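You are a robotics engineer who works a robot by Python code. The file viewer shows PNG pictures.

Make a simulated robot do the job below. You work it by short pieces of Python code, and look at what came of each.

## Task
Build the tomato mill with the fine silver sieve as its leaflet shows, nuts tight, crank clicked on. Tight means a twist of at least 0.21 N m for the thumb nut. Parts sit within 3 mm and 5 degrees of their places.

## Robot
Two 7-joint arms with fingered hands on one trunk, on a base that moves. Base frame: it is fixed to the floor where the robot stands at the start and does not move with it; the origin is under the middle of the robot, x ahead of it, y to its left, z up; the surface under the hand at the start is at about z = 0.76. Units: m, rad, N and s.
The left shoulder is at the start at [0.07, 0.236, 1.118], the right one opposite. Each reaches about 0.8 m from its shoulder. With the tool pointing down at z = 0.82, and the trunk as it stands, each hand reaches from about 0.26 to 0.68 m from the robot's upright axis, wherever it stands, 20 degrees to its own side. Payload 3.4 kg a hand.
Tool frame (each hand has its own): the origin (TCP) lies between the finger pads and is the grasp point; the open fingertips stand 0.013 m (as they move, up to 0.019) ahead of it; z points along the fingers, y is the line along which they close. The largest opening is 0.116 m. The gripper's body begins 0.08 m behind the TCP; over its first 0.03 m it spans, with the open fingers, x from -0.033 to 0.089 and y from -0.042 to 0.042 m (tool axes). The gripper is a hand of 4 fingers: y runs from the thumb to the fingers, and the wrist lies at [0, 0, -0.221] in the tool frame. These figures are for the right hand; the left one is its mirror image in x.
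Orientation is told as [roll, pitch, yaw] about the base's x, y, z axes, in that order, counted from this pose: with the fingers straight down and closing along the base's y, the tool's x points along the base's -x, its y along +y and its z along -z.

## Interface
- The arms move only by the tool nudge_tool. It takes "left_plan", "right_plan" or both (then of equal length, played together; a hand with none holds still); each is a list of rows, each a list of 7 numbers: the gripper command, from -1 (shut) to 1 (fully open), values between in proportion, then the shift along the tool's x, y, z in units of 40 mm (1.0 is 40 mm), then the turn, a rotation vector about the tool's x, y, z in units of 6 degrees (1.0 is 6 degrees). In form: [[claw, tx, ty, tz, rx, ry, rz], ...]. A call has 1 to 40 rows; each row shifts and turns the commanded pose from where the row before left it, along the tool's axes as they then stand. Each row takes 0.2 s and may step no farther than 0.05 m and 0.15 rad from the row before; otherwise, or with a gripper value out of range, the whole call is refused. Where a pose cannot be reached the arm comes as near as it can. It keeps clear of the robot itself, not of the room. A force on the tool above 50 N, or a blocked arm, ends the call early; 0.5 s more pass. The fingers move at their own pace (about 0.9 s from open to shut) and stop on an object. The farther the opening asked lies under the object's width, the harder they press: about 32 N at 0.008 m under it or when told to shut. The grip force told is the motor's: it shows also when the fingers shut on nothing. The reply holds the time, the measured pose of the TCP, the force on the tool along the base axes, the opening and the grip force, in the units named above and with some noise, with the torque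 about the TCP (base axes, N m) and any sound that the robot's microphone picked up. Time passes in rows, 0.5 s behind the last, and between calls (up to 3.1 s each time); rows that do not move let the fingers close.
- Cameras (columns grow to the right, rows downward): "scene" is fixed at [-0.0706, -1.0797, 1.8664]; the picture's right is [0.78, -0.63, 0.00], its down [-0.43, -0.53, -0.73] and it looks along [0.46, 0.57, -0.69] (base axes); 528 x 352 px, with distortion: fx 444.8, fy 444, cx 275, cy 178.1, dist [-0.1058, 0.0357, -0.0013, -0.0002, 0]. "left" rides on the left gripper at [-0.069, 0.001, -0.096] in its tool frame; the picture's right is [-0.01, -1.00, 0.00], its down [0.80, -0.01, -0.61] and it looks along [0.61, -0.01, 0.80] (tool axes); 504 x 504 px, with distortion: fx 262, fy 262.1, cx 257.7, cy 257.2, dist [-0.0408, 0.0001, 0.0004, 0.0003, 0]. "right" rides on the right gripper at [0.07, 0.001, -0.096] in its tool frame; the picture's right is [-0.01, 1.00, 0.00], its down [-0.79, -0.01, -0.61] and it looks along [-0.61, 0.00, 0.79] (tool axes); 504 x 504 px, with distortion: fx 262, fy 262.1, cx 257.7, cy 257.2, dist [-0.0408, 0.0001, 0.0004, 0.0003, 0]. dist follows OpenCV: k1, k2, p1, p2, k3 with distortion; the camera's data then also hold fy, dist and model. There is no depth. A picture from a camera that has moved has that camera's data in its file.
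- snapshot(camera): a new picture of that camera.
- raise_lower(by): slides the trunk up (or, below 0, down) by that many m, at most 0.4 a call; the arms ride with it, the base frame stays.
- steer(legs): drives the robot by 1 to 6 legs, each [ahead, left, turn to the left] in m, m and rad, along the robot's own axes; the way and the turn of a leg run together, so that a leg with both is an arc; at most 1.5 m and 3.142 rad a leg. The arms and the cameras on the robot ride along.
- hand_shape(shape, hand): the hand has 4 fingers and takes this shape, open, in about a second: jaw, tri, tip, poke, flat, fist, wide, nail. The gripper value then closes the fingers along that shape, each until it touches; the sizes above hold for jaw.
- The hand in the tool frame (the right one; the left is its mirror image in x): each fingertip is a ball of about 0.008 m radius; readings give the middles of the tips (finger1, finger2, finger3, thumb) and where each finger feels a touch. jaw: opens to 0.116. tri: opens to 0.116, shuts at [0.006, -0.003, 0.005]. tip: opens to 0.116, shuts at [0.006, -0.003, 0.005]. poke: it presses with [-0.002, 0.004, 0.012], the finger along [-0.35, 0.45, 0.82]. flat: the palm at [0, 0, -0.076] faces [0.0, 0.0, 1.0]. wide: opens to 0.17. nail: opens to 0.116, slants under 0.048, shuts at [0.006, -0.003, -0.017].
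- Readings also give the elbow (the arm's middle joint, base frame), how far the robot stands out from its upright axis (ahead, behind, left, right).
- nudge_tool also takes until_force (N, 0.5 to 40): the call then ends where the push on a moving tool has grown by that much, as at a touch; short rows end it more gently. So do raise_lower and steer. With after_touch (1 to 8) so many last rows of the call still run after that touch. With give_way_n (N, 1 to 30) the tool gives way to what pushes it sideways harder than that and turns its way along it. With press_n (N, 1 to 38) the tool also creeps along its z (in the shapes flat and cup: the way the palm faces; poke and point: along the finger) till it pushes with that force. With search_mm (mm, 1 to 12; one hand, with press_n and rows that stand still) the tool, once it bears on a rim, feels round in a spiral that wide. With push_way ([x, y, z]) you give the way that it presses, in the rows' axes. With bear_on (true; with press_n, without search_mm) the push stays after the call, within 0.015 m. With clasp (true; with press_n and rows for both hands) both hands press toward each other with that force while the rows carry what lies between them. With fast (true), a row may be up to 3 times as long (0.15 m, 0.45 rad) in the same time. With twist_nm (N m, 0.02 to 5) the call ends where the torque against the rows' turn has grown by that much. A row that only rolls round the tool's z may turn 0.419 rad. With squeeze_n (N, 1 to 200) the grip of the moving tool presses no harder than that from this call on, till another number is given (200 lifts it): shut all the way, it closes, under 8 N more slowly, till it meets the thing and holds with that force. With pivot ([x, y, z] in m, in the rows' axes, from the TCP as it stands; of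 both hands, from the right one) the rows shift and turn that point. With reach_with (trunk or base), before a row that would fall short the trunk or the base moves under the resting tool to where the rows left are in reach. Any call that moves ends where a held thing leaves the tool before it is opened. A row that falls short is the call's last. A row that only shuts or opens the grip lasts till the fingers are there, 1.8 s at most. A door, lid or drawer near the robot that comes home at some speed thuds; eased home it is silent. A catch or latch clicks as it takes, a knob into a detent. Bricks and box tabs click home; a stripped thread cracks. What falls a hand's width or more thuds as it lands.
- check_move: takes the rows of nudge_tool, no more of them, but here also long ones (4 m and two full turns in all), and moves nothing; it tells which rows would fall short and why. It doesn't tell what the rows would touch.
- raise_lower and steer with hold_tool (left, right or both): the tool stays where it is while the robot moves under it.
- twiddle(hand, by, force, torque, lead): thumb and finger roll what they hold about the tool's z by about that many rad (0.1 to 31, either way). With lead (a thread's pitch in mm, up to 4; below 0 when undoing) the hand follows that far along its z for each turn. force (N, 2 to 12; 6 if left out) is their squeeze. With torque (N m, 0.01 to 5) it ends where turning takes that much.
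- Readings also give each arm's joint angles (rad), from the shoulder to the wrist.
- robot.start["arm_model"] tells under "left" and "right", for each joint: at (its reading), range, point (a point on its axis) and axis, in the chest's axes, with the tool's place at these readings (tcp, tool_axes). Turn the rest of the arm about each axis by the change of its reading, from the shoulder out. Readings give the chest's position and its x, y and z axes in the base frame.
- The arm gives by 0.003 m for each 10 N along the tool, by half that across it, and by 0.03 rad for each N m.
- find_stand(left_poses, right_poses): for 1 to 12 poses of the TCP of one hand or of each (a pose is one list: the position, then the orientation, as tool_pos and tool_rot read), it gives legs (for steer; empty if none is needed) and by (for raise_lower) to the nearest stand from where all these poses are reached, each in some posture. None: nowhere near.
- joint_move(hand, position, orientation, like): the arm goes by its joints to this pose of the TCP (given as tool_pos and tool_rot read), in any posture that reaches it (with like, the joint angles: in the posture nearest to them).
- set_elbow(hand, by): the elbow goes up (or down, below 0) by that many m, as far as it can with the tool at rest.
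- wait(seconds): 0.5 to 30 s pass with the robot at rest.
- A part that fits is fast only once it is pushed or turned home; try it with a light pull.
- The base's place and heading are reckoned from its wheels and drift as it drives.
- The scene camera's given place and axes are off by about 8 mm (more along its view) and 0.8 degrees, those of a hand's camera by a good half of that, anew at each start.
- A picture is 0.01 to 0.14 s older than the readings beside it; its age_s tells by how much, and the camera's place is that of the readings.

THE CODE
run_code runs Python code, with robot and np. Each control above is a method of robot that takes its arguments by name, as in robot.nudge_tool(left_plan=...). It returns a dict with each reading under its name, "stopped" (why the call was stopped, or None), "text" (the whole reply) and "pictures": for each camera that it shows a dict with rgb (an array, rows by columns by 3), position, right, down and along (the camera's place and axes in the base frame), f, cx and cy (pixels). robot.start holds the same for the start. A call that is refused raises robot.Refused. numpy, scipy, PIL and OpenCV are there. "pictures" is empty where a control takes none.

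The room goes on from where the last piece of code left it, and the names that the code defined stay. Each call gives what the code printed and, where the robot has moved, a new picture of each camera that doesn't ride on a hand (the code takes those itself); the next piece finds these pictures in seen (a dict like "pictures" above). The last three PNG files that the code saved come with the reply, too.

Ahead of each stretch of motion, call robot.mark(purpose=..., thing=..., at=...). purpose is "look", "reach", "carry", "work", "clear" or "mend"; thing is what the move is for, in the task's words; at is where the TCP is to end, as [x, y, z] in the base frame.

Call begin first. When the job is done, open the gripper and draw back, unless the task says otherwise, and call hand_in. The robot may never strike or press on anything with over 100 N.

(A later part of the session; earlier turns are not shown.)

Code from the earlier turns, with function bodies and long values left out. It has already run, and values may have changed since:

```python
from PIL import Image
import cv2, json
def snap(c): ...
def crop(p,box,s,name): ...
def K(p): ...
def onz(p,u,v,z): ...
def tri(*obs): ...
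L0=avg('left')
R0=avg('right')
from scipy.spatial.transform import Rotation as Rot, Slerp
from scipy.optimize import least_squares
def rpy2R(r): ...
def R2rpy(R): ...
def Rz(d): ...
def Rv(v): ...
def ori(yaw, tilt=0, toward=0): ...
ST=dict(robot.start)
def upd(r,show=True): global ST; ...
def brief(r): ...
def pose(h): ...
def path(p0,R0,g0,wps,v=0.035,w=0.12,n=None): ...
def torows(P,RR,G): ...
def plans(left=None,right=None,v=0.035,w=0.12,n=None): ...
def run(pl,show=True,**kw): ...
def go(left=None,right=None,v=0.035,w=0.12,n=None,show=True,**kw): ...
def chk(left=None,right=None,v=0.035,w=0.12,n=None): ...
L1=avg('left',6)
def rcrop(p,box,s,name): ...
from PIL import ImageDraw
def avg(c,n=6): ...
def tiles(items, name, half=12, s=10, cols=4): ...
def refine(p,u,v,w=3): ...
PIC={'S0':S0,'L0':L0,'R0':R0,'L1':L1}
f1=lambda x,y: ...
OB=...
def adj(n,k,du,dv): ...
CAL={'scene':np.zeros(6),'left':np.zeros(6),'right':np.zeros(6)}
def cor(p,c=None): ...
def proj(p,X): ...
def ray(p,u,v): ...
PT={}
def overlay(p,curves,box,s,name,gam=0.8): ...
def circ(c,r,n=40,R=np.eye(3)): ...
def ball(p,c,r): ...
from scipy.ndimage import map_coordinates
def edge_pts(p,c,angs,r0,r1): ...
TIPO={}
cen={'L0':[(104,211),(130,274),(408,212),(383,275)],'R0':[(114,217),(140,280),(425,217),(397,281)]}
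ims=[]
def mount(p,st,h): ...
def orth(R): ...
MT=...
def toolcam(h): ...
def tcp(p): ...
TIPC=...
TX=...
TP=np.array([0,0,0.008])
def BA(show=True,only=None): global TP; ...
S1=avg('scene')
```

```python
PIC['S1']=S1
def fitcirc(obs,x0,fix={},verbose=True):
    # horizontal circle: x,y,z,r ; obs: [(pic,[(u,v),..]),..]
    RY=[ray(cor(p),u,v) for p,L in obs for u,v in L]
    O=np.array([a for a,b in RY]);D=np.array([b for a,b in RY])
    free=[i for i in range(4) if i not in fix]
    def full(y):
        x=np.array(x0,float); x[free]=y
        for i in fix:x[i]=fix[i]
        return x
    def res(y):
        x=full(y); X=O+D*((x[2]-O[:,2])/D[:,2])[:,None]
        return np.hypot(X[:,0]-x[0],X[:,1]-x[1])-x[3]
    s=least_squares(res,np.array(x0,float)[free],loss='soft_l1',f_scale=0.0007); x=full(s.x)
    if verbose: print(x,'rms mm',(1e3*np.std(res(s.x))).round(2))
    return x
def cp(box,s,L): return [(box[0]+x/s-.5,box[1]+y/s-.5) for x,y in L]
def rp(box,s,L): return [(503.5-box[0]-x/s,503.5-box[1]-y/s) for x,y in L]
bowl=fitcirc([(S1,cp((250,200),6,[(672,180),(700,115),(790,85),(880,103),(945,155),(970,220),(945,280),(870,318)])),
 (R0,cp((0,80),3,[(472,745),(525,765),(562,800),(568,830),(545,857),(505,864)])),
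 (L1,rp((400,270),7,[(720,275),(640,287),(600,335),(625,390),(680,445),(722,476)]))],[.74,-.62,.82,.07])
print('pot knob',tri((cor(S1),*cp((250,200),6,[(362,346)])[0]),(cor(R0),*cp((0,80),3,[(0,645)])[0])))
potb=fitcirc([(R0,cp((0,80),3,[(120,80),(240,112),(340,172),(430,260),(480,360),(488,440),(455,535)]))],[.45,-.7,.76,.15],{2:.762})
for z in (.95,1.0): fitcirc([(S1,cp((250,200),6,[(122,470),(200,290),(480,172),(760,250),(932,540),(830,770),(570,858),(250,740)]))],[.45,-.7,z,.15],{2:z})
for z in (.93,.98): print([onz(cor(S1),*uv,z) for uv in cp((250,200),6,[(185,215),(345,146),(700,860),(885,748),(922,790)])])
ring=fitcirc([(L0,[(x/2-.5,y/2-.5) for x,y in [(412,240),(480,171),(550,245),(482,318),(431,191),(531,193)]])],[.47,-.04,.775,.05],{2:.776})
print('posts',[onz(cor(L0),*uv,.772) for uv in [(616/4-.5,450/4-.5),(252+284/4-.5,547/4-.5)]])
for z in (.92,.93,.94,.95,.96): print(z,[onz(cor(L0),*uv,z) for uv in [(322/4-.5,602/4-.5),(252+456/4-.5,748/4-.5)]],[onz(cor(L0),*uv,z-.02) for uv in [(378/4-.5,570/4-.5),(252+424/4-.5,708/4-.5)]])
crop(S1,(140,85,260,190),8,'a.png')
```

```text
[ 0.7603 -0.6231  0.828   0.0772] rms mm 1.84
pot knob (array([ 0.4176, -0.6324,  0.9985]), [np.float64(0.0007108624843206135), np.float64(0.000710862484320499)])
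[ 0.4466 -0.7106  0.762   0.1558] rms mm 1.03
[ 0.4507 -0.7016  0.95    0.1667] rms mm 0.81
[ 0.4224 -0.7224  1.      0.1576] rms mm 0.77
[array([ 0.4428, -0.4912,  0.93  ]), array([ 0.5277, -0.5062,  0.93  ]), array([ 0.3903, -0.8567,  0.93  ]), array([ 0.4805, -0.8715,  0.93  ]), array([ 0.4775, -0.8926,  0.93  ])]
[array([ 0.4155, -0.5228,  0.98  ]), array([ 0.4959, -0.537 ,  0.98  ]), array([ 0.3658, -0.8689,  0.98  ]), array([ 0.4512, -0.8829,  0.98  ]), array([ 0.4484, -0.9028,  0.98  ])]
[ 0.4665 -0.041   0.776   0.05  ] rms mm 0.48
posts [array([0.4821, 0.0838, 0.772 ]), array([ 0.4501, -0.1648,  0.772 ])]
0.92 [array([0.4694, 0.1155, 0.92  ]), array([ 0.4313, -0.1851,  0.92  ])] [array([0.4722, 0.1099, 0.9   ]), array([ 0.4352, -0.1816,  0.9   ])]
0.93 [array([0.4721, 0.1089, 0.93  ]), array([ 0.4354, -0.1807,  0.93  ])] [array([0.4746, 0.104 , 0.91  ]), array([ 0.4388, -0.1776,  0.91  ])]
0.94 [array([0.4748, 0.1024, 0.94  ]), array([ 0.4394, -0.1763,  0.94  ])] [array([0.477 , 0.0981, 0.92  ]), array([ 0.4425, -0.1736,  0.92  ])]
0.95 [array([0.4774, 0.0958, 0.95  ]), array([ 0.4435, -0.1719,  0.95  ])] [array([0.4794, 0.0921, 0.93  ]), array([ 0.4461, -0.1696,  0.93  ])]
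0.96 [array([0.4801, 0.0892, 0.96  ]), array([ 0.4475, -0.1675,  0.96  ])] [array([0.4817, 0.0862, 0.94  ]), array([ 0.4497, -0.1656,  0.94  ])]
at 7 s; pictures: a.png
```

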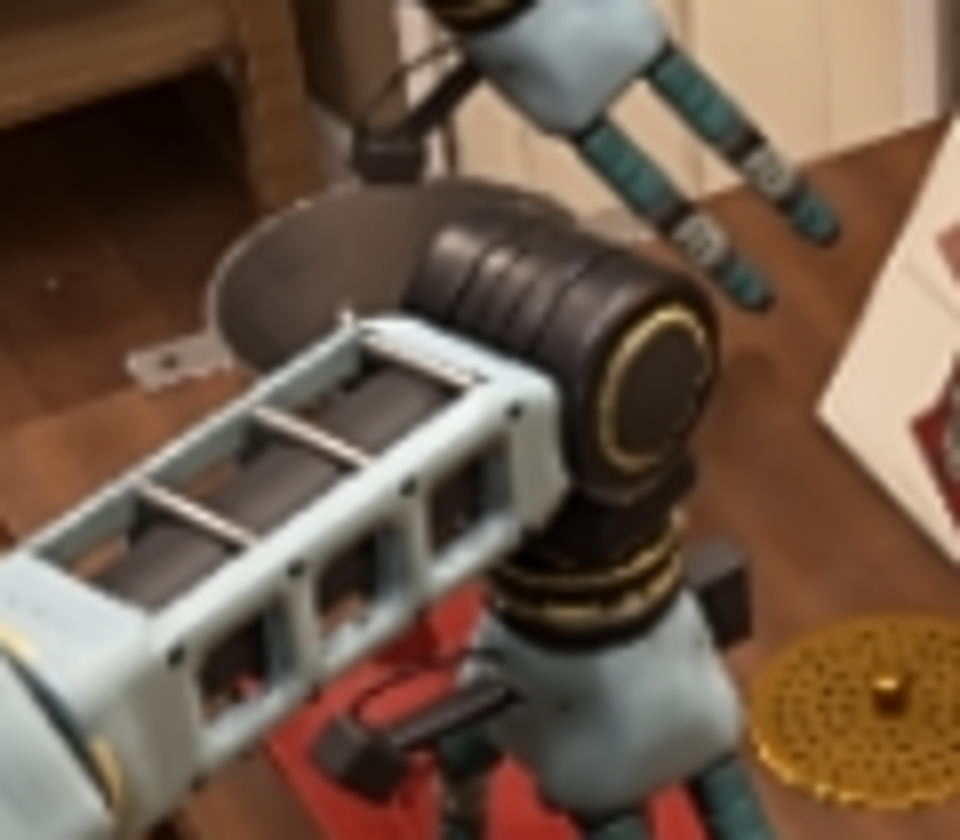

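```python
s=cor(S1)
print('leg foot',onz(s,179,257,0),'table corner',onz(s,136,142,.762),'far edge',onz(s,345,178,.762),onz(s,430,262,.762))
print('base front',onz(cor(R0),400,52,.22),onz(cor(R0),320,20,.22),onz(cor(R0),488,0,.22))
print('leaf top',tri((s,273.5,69.5),(cor(L1),*f1(312,545))), onz(s,343,125,1.04))
for uv in [(63,230),(86,160),(50,160)]:
    o,d=ray(s,*uv); print(uv,[(o+d*(y-o[1])/d[1]).round(3) for y in (-.16,-.12)])
def P6(p,R): return [float(x) for x in list(p)+list(R2rpy(R))]
for az in (110,120,130):
    c=bowl[:2]+0.075*np.array([np.cos(np.radians(az)),np.sin(np.radians(az))])
    R=ori(az-90,12,az+180)
    print(az,c,robot.find_stand(right_poses=[P6([*c,0.812],R),P6([*c,0.9],R)])['text'])
```

```text
leg foot [0.4442 0.3146 0.    ] table corner [0.392  0.3569 0.762 ] far edge [ 0.8946 -0.3254  0.762 ] [ 0.8241 -0.7622  0.762 ]
base front [0.2193 0.0182 0.22  ] [ 0.1511 -0.2235  0.22  ] [0.091  0.2297 0.22  ]
leaf top (array([0.8959, 0.0946, 1.0256]), [np.float64(6.221764467570466e-05), np.float64(6.221764467593327e-05)]) [ 0.8274 -0.3383  1.04  ]
(63, 230) [array([-0.026, -0.16 ,  0.991]), array([-0.024, -0.12 ,  0.953])]
(86, 160) [array([ 0.092, -0.16 ,  1.17 ]), array([ 0.099, -0.12 ,  1.14 ])]
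(50, 160) [array([ 0.015, -0.16 ,  1.211]), array([ 0.019, -0.12 ,  1.183])]
110 [ 0.7346 -0.5526] legs: [[0.225, -0.15, 0.0]]
by: 0.0
120 [ 0.7228 -0.5581] legs: [[0.225, -0.075, 0.0]]
by: 0.0
130 [ 0.7121 -0.5656] legs: [[0.225, -0.075, 0.0]]
by: 0.0
at 7 s; pictures: scene
```

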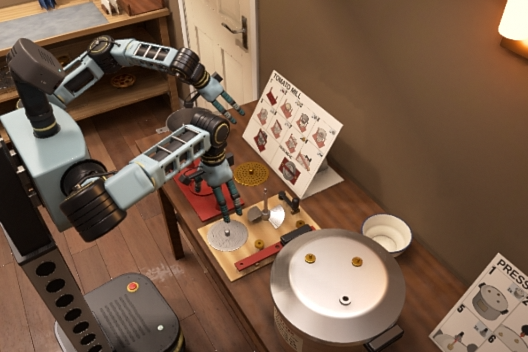

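```python
wl=[([0.50,0.12,1.075],ori(172,12,-45)),([0.45,0.35,1.03],ori(170,15,-100))]
wr=[([0.49,-0.37,1.06],ori(30,12,-60),0.3)]
r=chk(left=wl,right=wr)
if 'every row' in r['text']:
    robot.mark(purpose='reach',thing='bowl (right hand) and hopper (left hand)',at=[0.49,-0.37,1.06])
    go(left=wl,right=wr)
    print(ST['right_elbow'],ST['left_elbow'])
    L2=avg('left');R2=avg('right');PIC['L2']=L2;PIC['R2']=R2
    crop(L2,(0,0,504,504),2,'a.png');crop(R2,(0,0,504,504),2,'b.png')
    for h,p in (('left',L2),('right',R2)): print(h,tcp(p)[0]-pose(h)[0],Rot.from_matrix(tcp(p)[1]@pose(h)[1].T).as_rotvec())
```

```text
17 rows: every row is in reach
left fingertips at the last pose, as now bent (base frame): [[0.419, 0.288, 1.042], [0.456, 0.282, 1.042], [0.478, 0.407, 1.008], [0.441, 0.414, 1.008]]
right fingertips at the last pose, as now bent (base frame): [[0.442, -0.324, 1.043], [0.475, -0.304, 1.043], [0.539, -0.416, 1.07], [0.506, -0.435, 1.07]]
t 11.9 stopped: None
  left pos [0.4494 0.3485 1.0314] rpy [ 15.    0.2 170.1] F [0.5, 0.2, -0.3] T [-0.01, 0.01, -0.01] open 0.116 gf 0.1
  right pos [ 0.4903 -0.3691  1.0608] rpy [-12.1   0.1  30. ] F [-0.3, -0.5, -0.3] T [0.0, -0.02, 0.03] open 0.0765 gf 0.0
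  > left joints allow a turn about the tool's z of: [4.887, -1.047]
  > right joints allow a turn about the tool's z of: [1.571, -4.538]
[0.1702, -0.419, 1.2967] [0.1794, 0.4861, 1.1446]
left [-0.0018  0.0004 -0.0001] [ 0.001   0.0015 -0.    ]
right [-0.0002 -0.0004  0.0006] [-0.0024 -0.0021  0.0015]
at 12 s; pictures: scene, a.png, b.png
```

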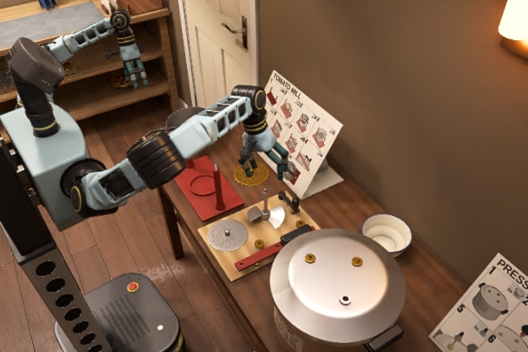

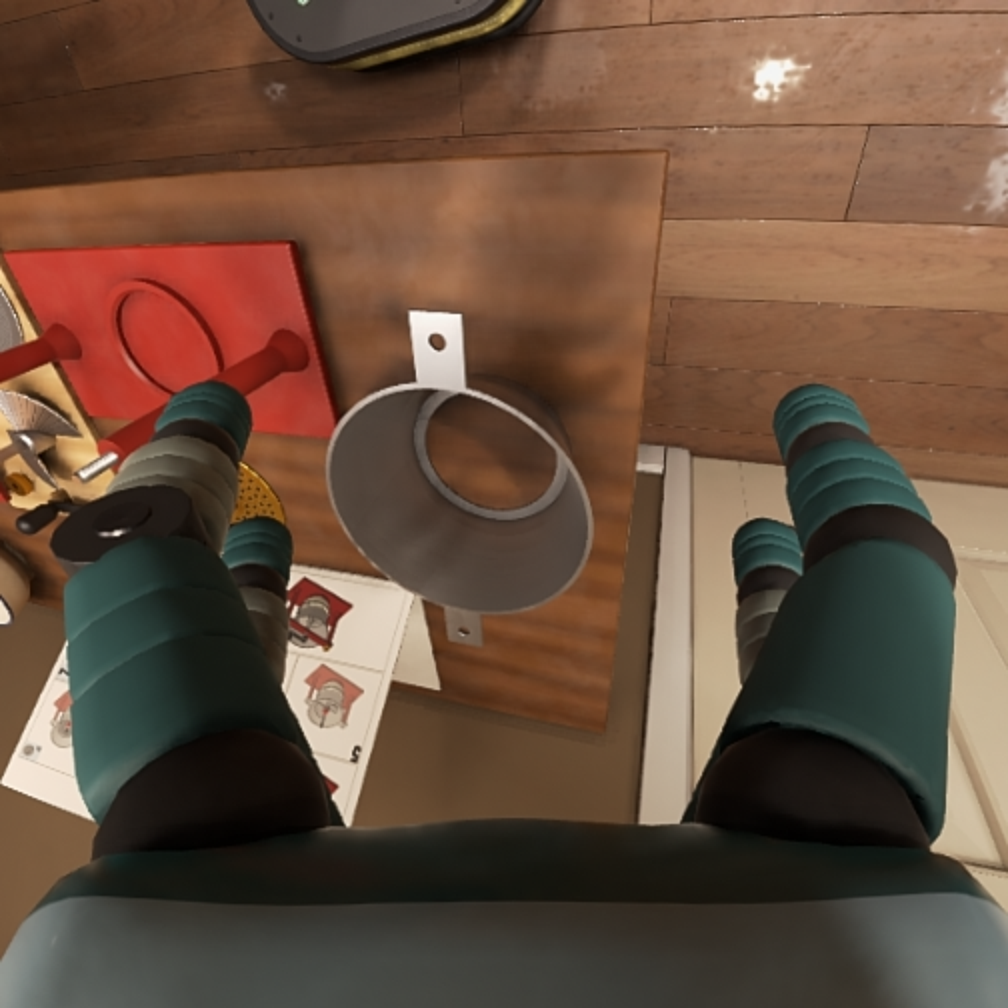

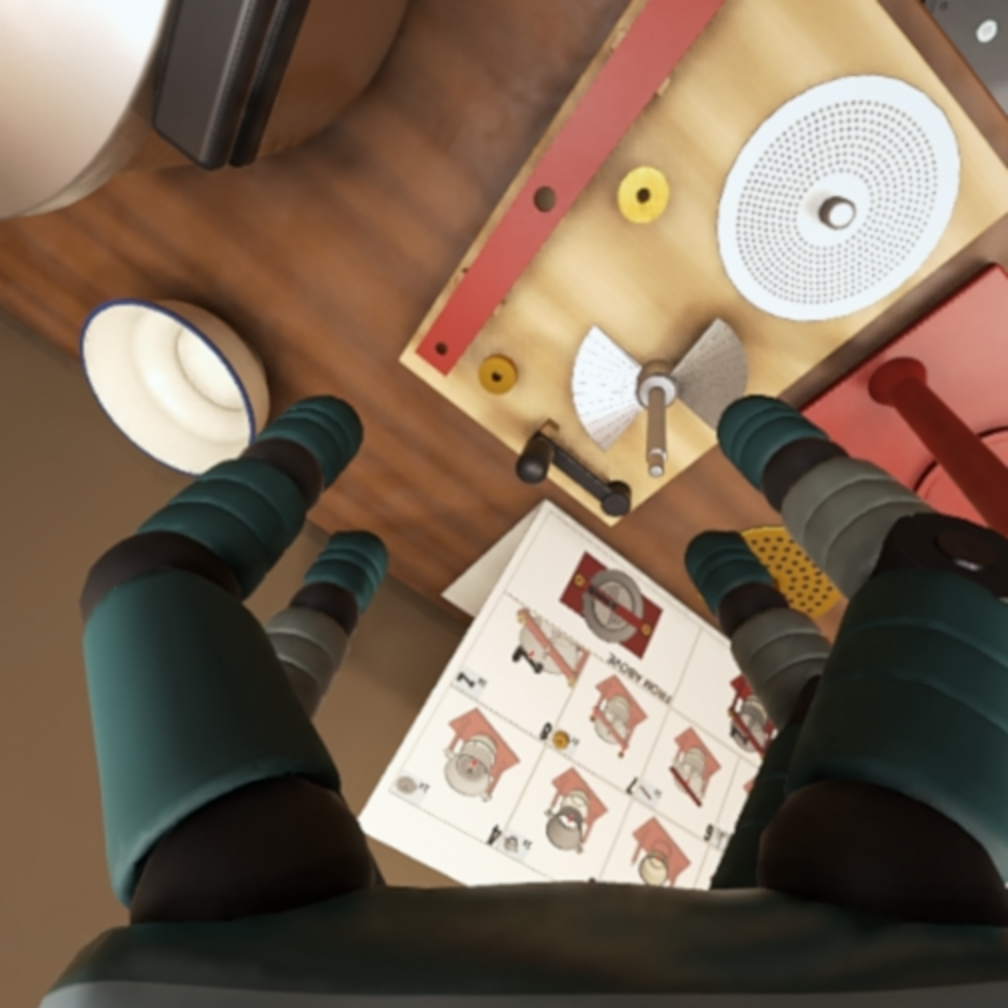

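```python
S2=avg('scene');PIC['S2']=S2
h2=lambda x,y:(x/2-.5,y/2-.5)
new={'knob':{'R2':h2(841,214)},'nut1':{'R2':h2(644,195)},'nut2':{'R2':h2(496,377)},'shaft':{'R2':h2(656,470)},'bh2':{'R2':h2(545,199)},
'bh3':{'R2':h2(441,349),'R0':(210+65/3-.5,100+564/3-.5)},'boardFR':{'R2':h2(399,359),'R0':(210+28/3-.5,100+584/3-.5)},'boardFL':{'R2':h2(612,526)},'hub':{'R2':h2(617,502)},
'leafBR':{'R2':h2(547,500)},'leafTR':{'R2':h2(359,826),'S0':(235+760/7-.5,60+456/7-.5),'L2':h2(2,782)},'baseNR':{'R2':h2(997,266),'L2':h2(3,253)},
'baseNL':{'L2':h2(291,243),'L0':(574/4-.5,660/4-.5)},'baseFL':{'L2':h2(331,436),'L0':(523/4-.5,178/4-.5)},'leafBL':{'L2':h2(413,596)},
'earN':{'L2':h2(437,342),'L0':(40/4-.5,566/4-.5),'S1':(140+170/8-.5,85+360/8-.5)},'earNc':{'L2':h2(408,310),'L0':(104/4-.5,624/4-.5)},
'studL':{'L2':h2(80,476),'L0':(322/4-.5,602/4-.5)},'studR':{'L0':(252+456/4-.5,748/4-.5)},'earF':{'L2':h2(463,632)},'earFc':{'L2':h2(448,641),'L1':f1(63,971)}}
for n,o in new.items(): OB.setdefault(n,{}).update(o)
it=[(PIC[k],*uv,n+' '+k) for n,o in new.items() for k,uv in o.items()]
tiles(it[:20],'a.png',cols=5,half=10);tiles(it[20:],'b.png',cols=5,half=10)
crop(S2,(160,110,270,230),8,'c.png')
```

```text
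at 12 s; pictures: a.png, b.png, c.png
```

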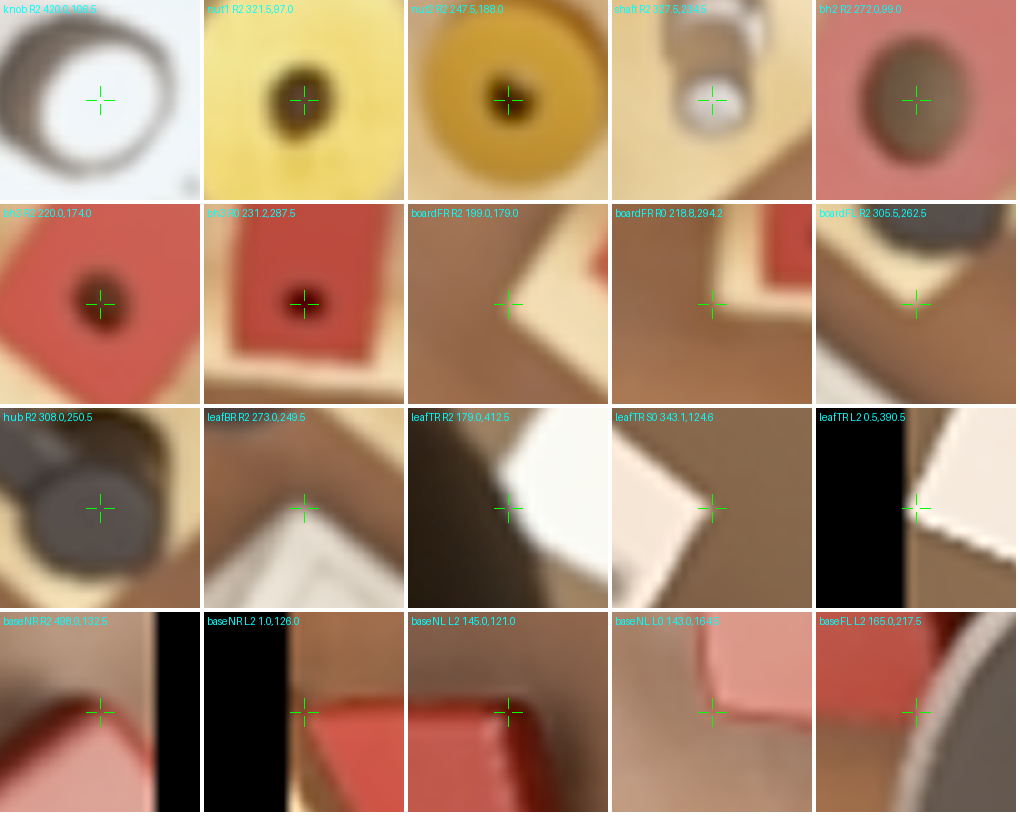

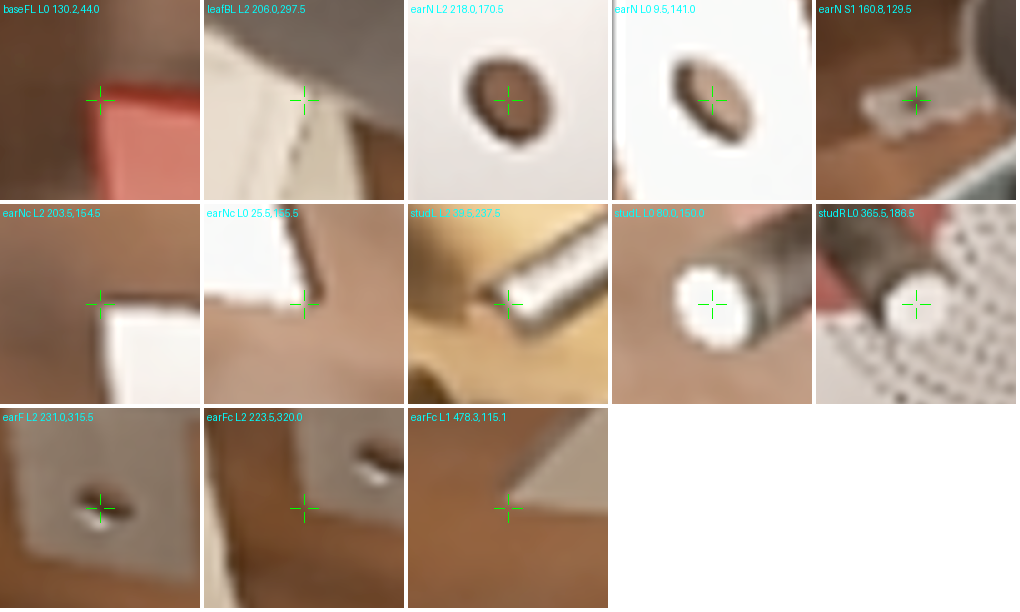

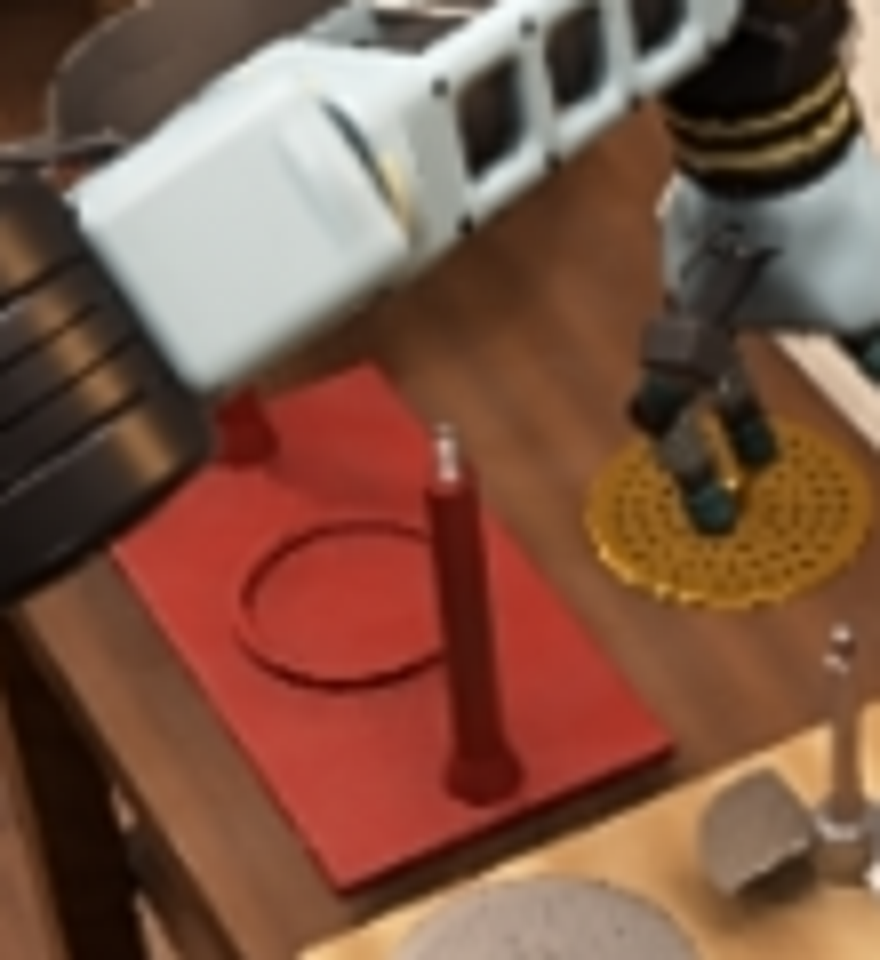

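```python
adj('knob','R2',.1,.2);adj('nut1','R2',-.2,.1);adj('nut2','R2',.2,.2);adj('shaft','R2',.1,.2);adj('bh2','R2',-.1,0);adj('bh3','R2',0,-.2);adj('boardFR','R2',0,.2);adj('boardFR','R0',.3,.6)
adj('hub','R2',-.7,1.4);adj('leafBR','R2',-.3,-.5);del OB['leafTR']['R2'];adj('leafTR','L2',-.2,1.2);adj('baseNR','R2',0,-.3);adj('baseNR','L2',0,.3);adj('baseNL','L2',-.5,.5);adj('baseNL','L0',-.2,.3)
del OB['baseFL']['L2'];del OB['leafBL']['L2'];adj('earN','L2',0,.1);adj('earN','L0',0,.1);adj('earNc','L2',.1,0);adj('earNc','L0',.5,0);adj('studL','L0',.2,.2);adj('studR','L0',.3,.3);adj('earF','L2',.3,0);adj('earFc','L1',-.3,-.3)
OB['studR']['S2']=cp((160,110),8,[(446,431)])[0];OB['baseFL']['S2']=cp((160,110),8,[(372,360)])[0];OB['baseFR']['S2']=cp((160,110),8,[(675,742)])[0]
BA()
bowl=fitcirc([(S1,cp((250,200),6,[(672,180),(700,115),(790,85),(880,103),(945,155),(970,220),(945,280),(870,318)])),
 (R2,[h2(*x) for x in [(82,345),(92,315),(122,301),(170,312),(215,345),(243,385),(254,425),(180,470),(135,445),(100,402)]])],[.74,-.62,.82,.07])
hz=PT['earN'][2]
hop=fitcirc([(L2,[h2(*x) for x in [(326,468),(345,415),(410,383),(500,398),(560,445),(593,520),(570,585),(505,613),(420,595),(355,540)]])],[.54,.22,hz,.09],{2:hz})
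print('earF',onz(cor(L2),*OB['earF']['L2'],hz),np.linalg.norm(onz(cor(L2),*OB['earF']['L2'],hz)-PT['earN']),np.linalg.norm(PT['studL']-PT['studR']))
hb=fitcirc([(L2,[h2(*x) for x in [(414,435),(425,400),(430,480),(470,511),(510,520),(550,505),(566,470)]])],[hop[0],hop[1],.77,.06],{0:hop[0],1:hop[1]})
hb2=fitcirc([(L2,[h2(*x) for x in [(426,436),(436,408),(440,477),(475,504),(508,510),(542,497),(557,468)]])],[hop[0],hop[1],.77,.06],{0:hop[0],1:hop[1]})
crop(R2,(25,135,150,250),8,'a.png');crop(L2,(150,140,310,330),6,'b.png');crop(R2,(250,145,385,275),8,'c.png')
```

```text
tips [ 0.     -0.0002  0.0078] cost 37.4157516331162
scene [ 0.0029  0.0019 -0.0039  0.0097  0.0106 -0.003 ] +- [0.0039 0.0043 0.0036 0.0029 0.0025 0.0025]
left [ 0.0008  0.0007 -0.0029 -0.0002  0.0041  0.0029] +- [0.0003 0.0007 0.0008 0.0012 0.0011 0.0011]
right [-0.0052 -0.0026 -0.0006 -0.0005 -0.0032 -0.0115] +- [0.0004 0.0008 0.0008 0.0019 0.002  0.0017]
leafBL [0.7462 0.1181 0.7629] {'S0': [0.1, -0.2], 'L1': [-0.0, -0.1]}
leafBR [ 0.6945 -0.3026  0.7622] {'S0': [0.1, -0.1], 'L1': [-0.0, -0.1], 'R0': [0.4, 0.0], 'R2': [-0.3, -0.0]}
gold [ 0.645  -0.0825  0.7743] {'S0': [0.4, -0.3], 'L1': [-0.0, -0.1]}
boardFL [ 0.6787 -0.2394  0.7675] {'S0': [-0.1, -0.1], 'L1': [-0.0, -0.3], 'R2': [-0.4, 0.4]}
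boardNL [ 0.3372 -0.1973  0.7663] {'S0': [-0.4, 0.1], 'R0': [0.3, -0.1], 'L0': [0.4, -0.4]}
boardNR [ 0.3082 -0.4318  0.768 ] {'S0': [-0.1, 0.1], 'R0': [0.0, 0.1], 'L0': [0.0, 0.0]}
knob [ 0.4    -0.2797  0.7881] {'S0': [-0.1, -0.7], 'R0': [-0.0, -0.4], 'L0': [-0.1, 0.5], 'R2': [-0.5, 0.2]}
nut1 [ 0.4523 -0.3792  0.7833] {'S0': [-0.1, -0.2], 'R0': [0.2, -0.5], 'L0': [0.0, 0.3], 'R2': [-0.4, 0.3]}
nut2 [ 0.6062 -0.3985  0.7848] {'S0': [0.1, 0.1], 'R0': [0.4, 0.2], 'R2': [-0.1, -0.2]}
shaft [ 0.5435 -0.296   0.9004] {'S0': [0.4, 0.0], 'R0': [0.1, -0.2], 'L0': [-0.2, 0.4], 'R2': [-0.6, 0.5]}
bh1 [ 0.3605 -0.4132  0.7882] {'S0': [0.4, 0.1], 'R0': [0.4, -0.2], 'L0': [0.3, 0.0]}
bh2 [ 0.4839 -0.4288  0.7911] {'S0': [-0.1, 0.0], 'R0': [0.2, -0.0], 'R2': [-0.2, -0.1]}
baseNR [ 0.3687 -0.1802  0.7705] {'S0': [0.1, 0.5], 'R0': [0.7, 0.2], 'L0': [-0.0, 0.0], 'R2': [-0.3, -0.2], 'L2': [-0.1, -0.0]}
baseFR [ 0.5254 -0.199   0.771 ] {'S0': [0.2, -0.2], 'R0': [0.1, -0.1], 'L0': [0.1, -0.1], 'S2': [-0.2, 0.1]}
hub [ 0.646  -0.2576  0.7858] {'S0': [-0.1, -0.1], 'L1': [-0.0, -0.3], 'R2': [-0.3, 0.3]}
bh3 [ 0.6083 -0.4446  0.7906] {'R2': [-0.2, -0.1], 'R0': [0.3, -0.0]}
boardFR [ 0.6454 -0.4734  0.7741] {'R2': [-0.3, -0.1], 'R0': [0.5, -0.0]}
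leafTR [ 0.8451 -0.3215  1.023 ] {'S0': [-0.1, 0.3], 'L2': [0.0, 0.2]}
baseNL [0.4059 0.1178 0.771 ] {'L2': [-0.2, -0.3], 'L0': [-0.1, -0.4]}
baseFL [0.5616 0.0961 0.7742] {'L0': [0.0, -0.0], 'S2': [-0.2, -0.0]}
earN [0.4633 0.251  0.8491] {'L2': [-0.0, 0.0], 'L0': [-0.0, 0.0], 'S1': [0.0, 0.1]}
earNc [0.4442 0.2381 0.8486] {'L2': [0.1, 0.2], 'L0': [0.1, 0.2]}
studL [0.4805 0.0849 0.9659] {'L2': [0.3, 0.5], 'L0': [0.2, 0.4]}
studR [ 0.4494 -0.1654  0.9661] {'L0': [0.0, -0.1], 'S2': [-0.3, -0.0]}
earFc [0.7239 0.1923 0.8511] {'L2': [0.0, 0.1], 'L1': [-0.0, -0.1]}
[ 0.7591 -0.6226  0.8294  0.0778] rms mm 1.71
[0.5857 0.2318 0.8491 0.0996] rms mm 0.77
earF [0.7118 0.2094 0.8491] 0.25195623644267545 0.2522803285191955
[0.5857 0.2318 0.7621 0.0684] rms mm 1.13
[0.5857 0.2318 0.7613 0.0581] rms mm 0.49
at 12 s; pictures: a.png, b.png, c.png
```

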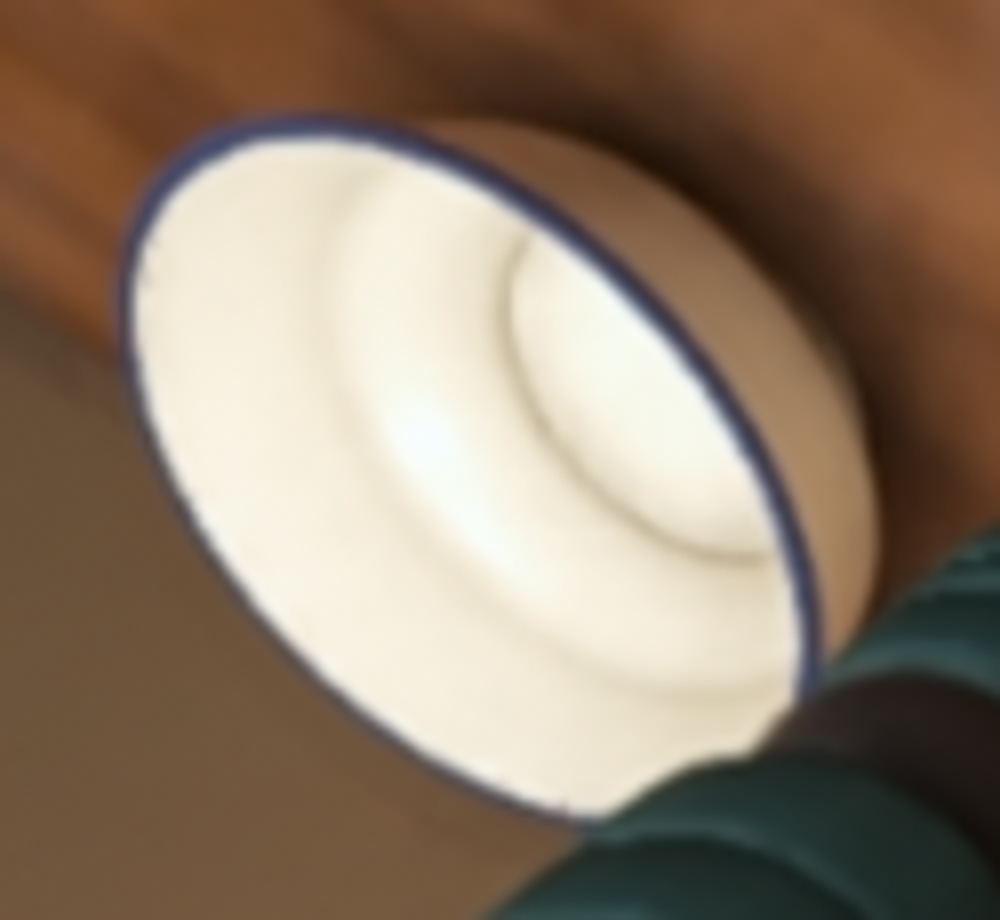

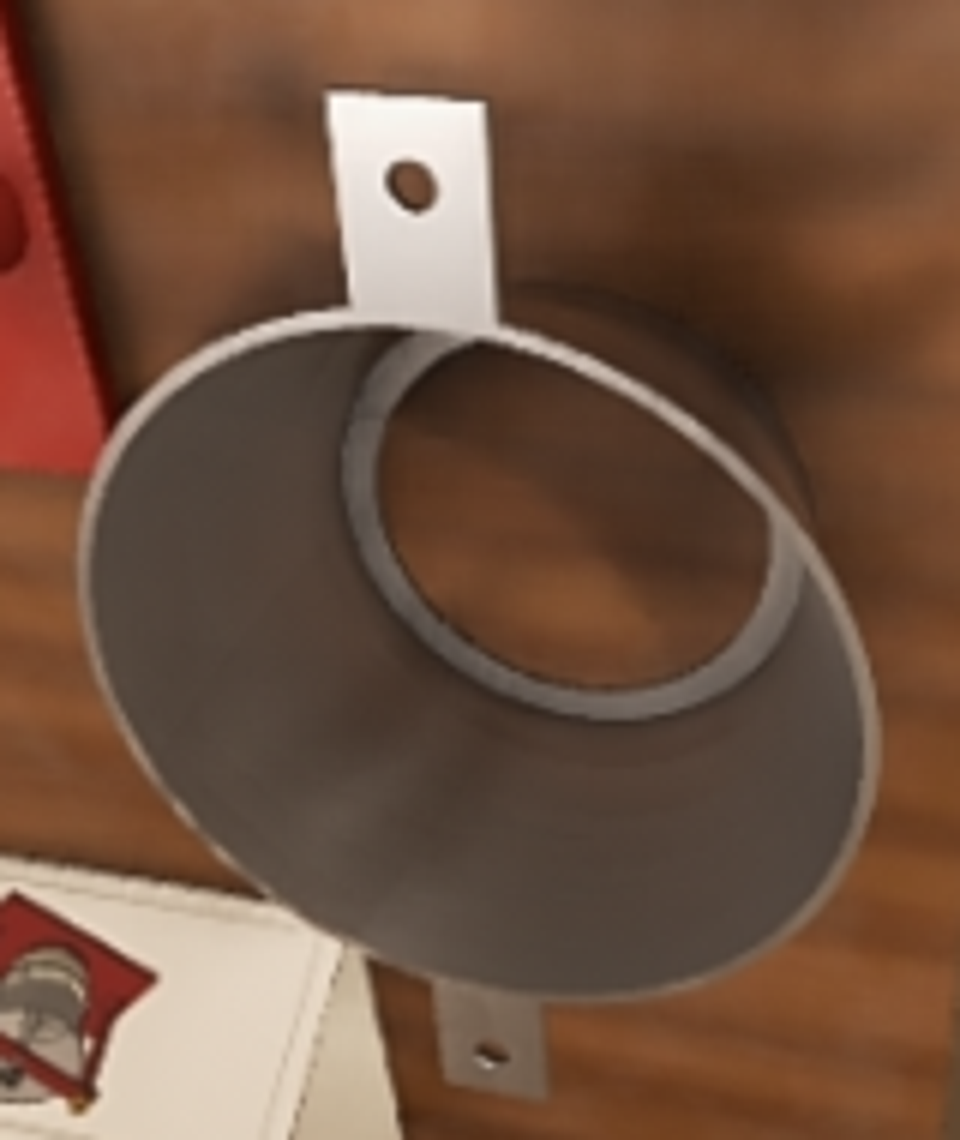

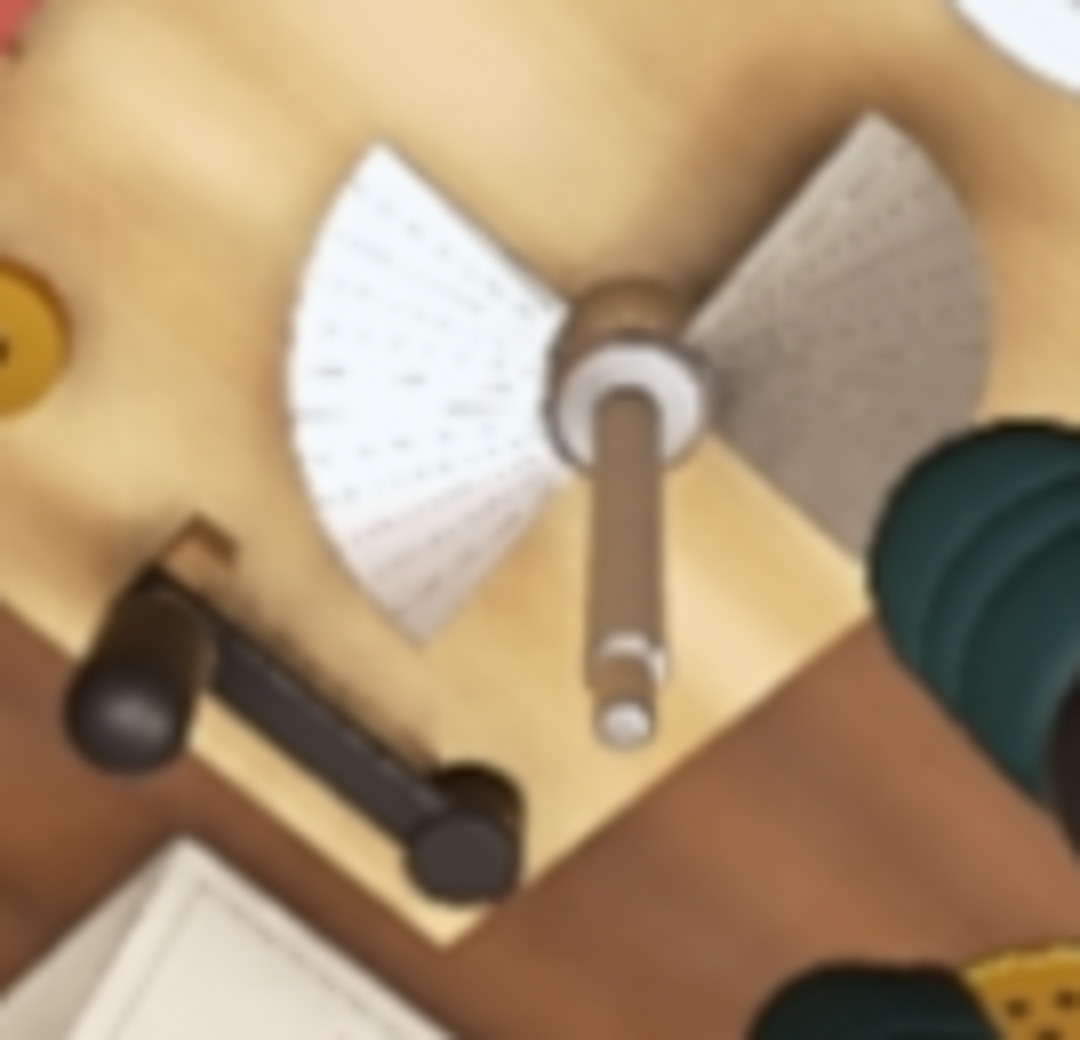

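```python
B=((25,135),8)
bowl=fitcirc([(S1,cp((250,200),6,[(674,180),(700,115),(790,85),(880,103),(945,157),(970,220),(945,278),(870,316)])),
 (R2,cp(*B,[(128,290),(160,190),(300,126),(450,162),(600,268),(720,410),(790,550),(813,660),(560,817),(400,750),(250,620),(160,460)]))],[.74,-.62,.82,.07])
fx={0:bowl[0],1:bowl[1]}
fitcirc([(R2,cp(*B,[(370,170),(325,270),(345,410),(430,560),(560,660),(680,695),(780,685)]))],[0,0,.8,.07],fx)
fitcirc([(R2,cp(*B,[(528,238),(508,310),(535,410),(620,510),(700,555),(770,555)]))],[0,0,.77,.04],fx)
robot.mark(purpose='reach',thing='bowl',at=[0.66,-0.49,1.06])
upd(robot.steer(legs=[[0.17,-0.12,0.0]]))
print(ST['robot x, y, heading'],ST['right_elbow'])
R3=avg('right');L3=avg('left')
overlay(R3,[circ(bowl[:3],bowl[3])],(0,0,504,504),2,'a.png');overlay(L3,[circ(hop[:3],hop[3]),[PT['earN']]],(0,0,504,504),2,'b.png')
```

```text
[ 0.7595 -0.6229  0.8314  0.0769] rms mm 1.97
[ 0.7595 -0.6229  0.797   0.0639] rms mm 1.41
[ 0.7595 -0.6229  0.766   0.0423] rms mm 0.76
t 14.2 stopped: None
  left pos [0.6175 0.2288 1.0314] rpy [ 15.    0.2 170.1] F [-0.3, 0.5, -0.8] T [0.0, 0.01, -0.01] open 0.116 gf 0.0
  right pos [ 0.6601 -0.4888  1.0621] rpy [-12.    0.1  30.1] F [0.2, -0.1, 0.1] T [0.01, 0.01, -0.02] open 0.0765 gf 0.0
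[0.1692, -0.1197, 0.004] [0.3454, -0.5354, 1.2978]
at 14 s; pictures: scene, a.png, b.png
```

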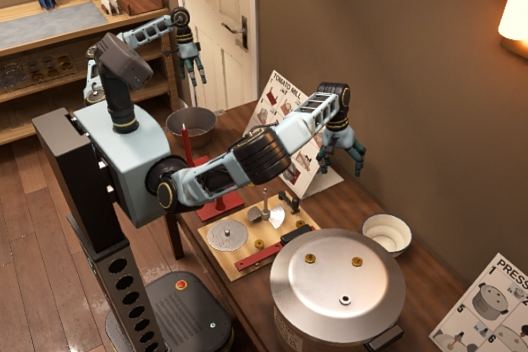

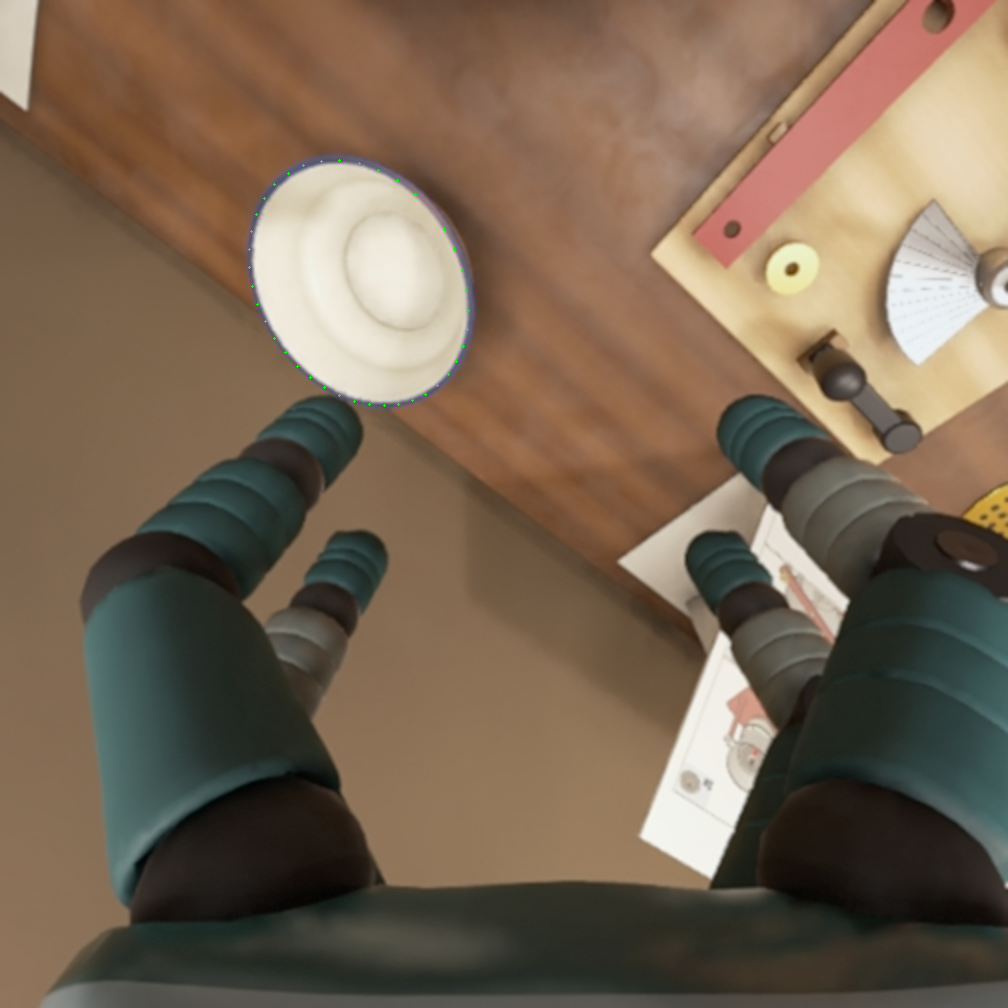

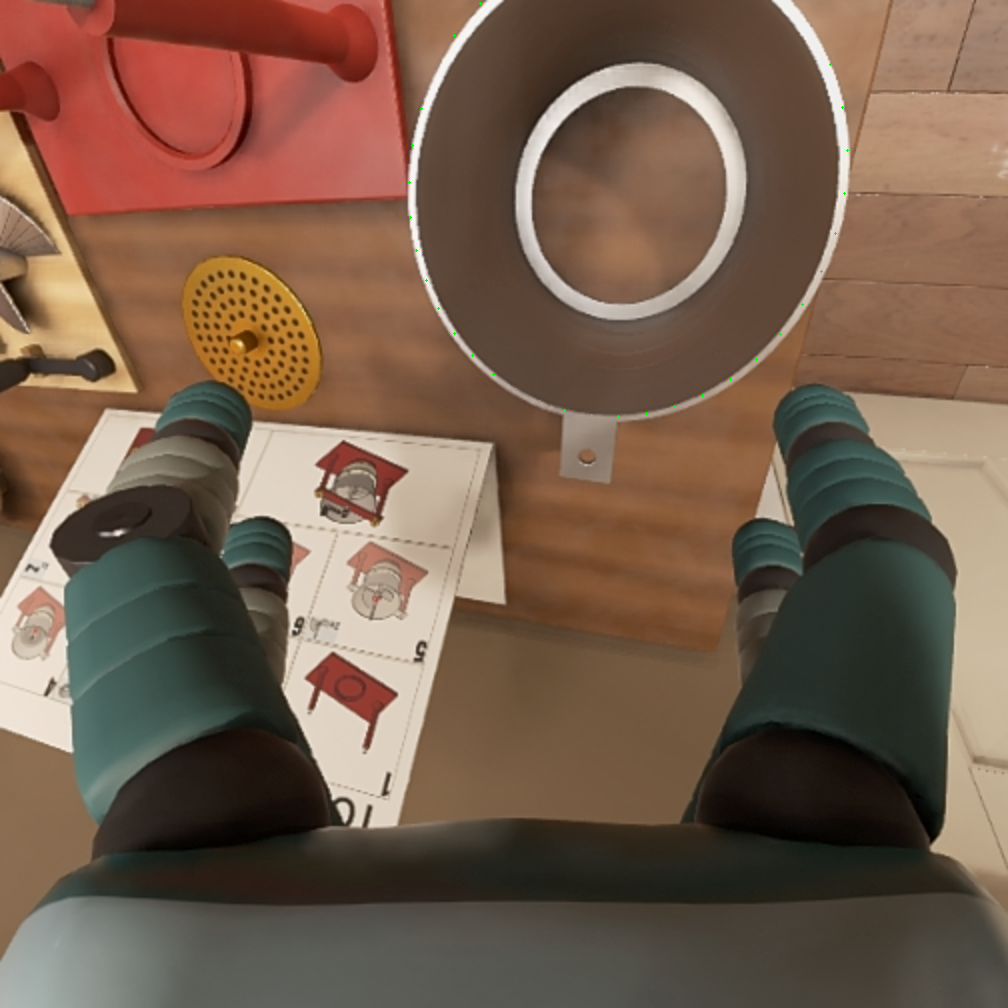

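```python
def blue_pts(p,box):
    im=p['rgb'].astype(float); m=(im[...,2]-im[...,0]>12)&(im[...,2]-im[...,1]>12)
    v,u=np.nonzero(m); k=(u>=box[0])&(u<box[2])&(v>=box[1])&(v<box[3]); return list(zip(u[k].astype(float),v[k].astype(float)))
b3=fitcirc([(R3,blue_pts(R3,(110,60,250,215))),(R2,blue_pts(R2,(30,140,140,240)))],bowl)
b3=fitcirc([(R3,blue_pts(R3,(110,60,250,215)))],b3,{2:b3[2]})
def gv(o): return float(2*o/0.116-1)
az=120; e=np.array([np.cos(np.radians(az)),np.sin(np.radians(az)),0]); Rg=ori(az-90,16,az+180)
pg=np.r_[b3[:2],b3[2]]+e*(b3[3]-0.0025)+Rg[:,2]*0.017
print(pg)
wr=[(pg-Rg[:,2]*0.07,Rg,gv(0.045)),(pg,Rg,gv(0.045))]
r=chk(right=wr,v=0.028)
if 'every row' in r['text']:
    robot.mark(purpose='reach',thing='bowl',at=pg.tolist())
    go(right=wr,v=0.028); print(ST['right_elbow'])
    R4=avg('right'); overlay(R4,[circ(b3[:3],b3[3])],(0,0,504,504),2,'a.png')
```

```text
[ 0.7578 -0.6213  0.8324  0.0766] rms mm 0.84
[ 0.7577 -0.6214  0.8324  0.0766] rms mm 0.75
[ 0.723  -0.5613  0.8161]
13 rows: every row is in reach
right fingertips at the last pose, as now bent (base frame): [[0.685, -0.534, 0.798], [0.718, -0.515, 0.798], [0.763, -0.592, 0.824], [0.73, -0.611, 0.824]]
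t 17.3 stopped: None
  left pos [0.6171 0.2283 1.0314] rpy [ 15.    0.2 170.1] F [-0.4, -0.8, 0.4] T [-0.02, 0.0, -0.03] open 0.116 gf 0.1
  right pos [ 0.7237 -0.5627  0.8167] rpy [-16.1   0.1  29.9] F [0.4, -0.3, 0.6] T [0.0, 0.0, 0.0] open 0.0439 gf 0.1
  > right joints allow a turn about the tool's z of: [1.571, -4.363]
[0.438, -0.5304, 1.199]
at 17 s; pictures: scene, a.png
```

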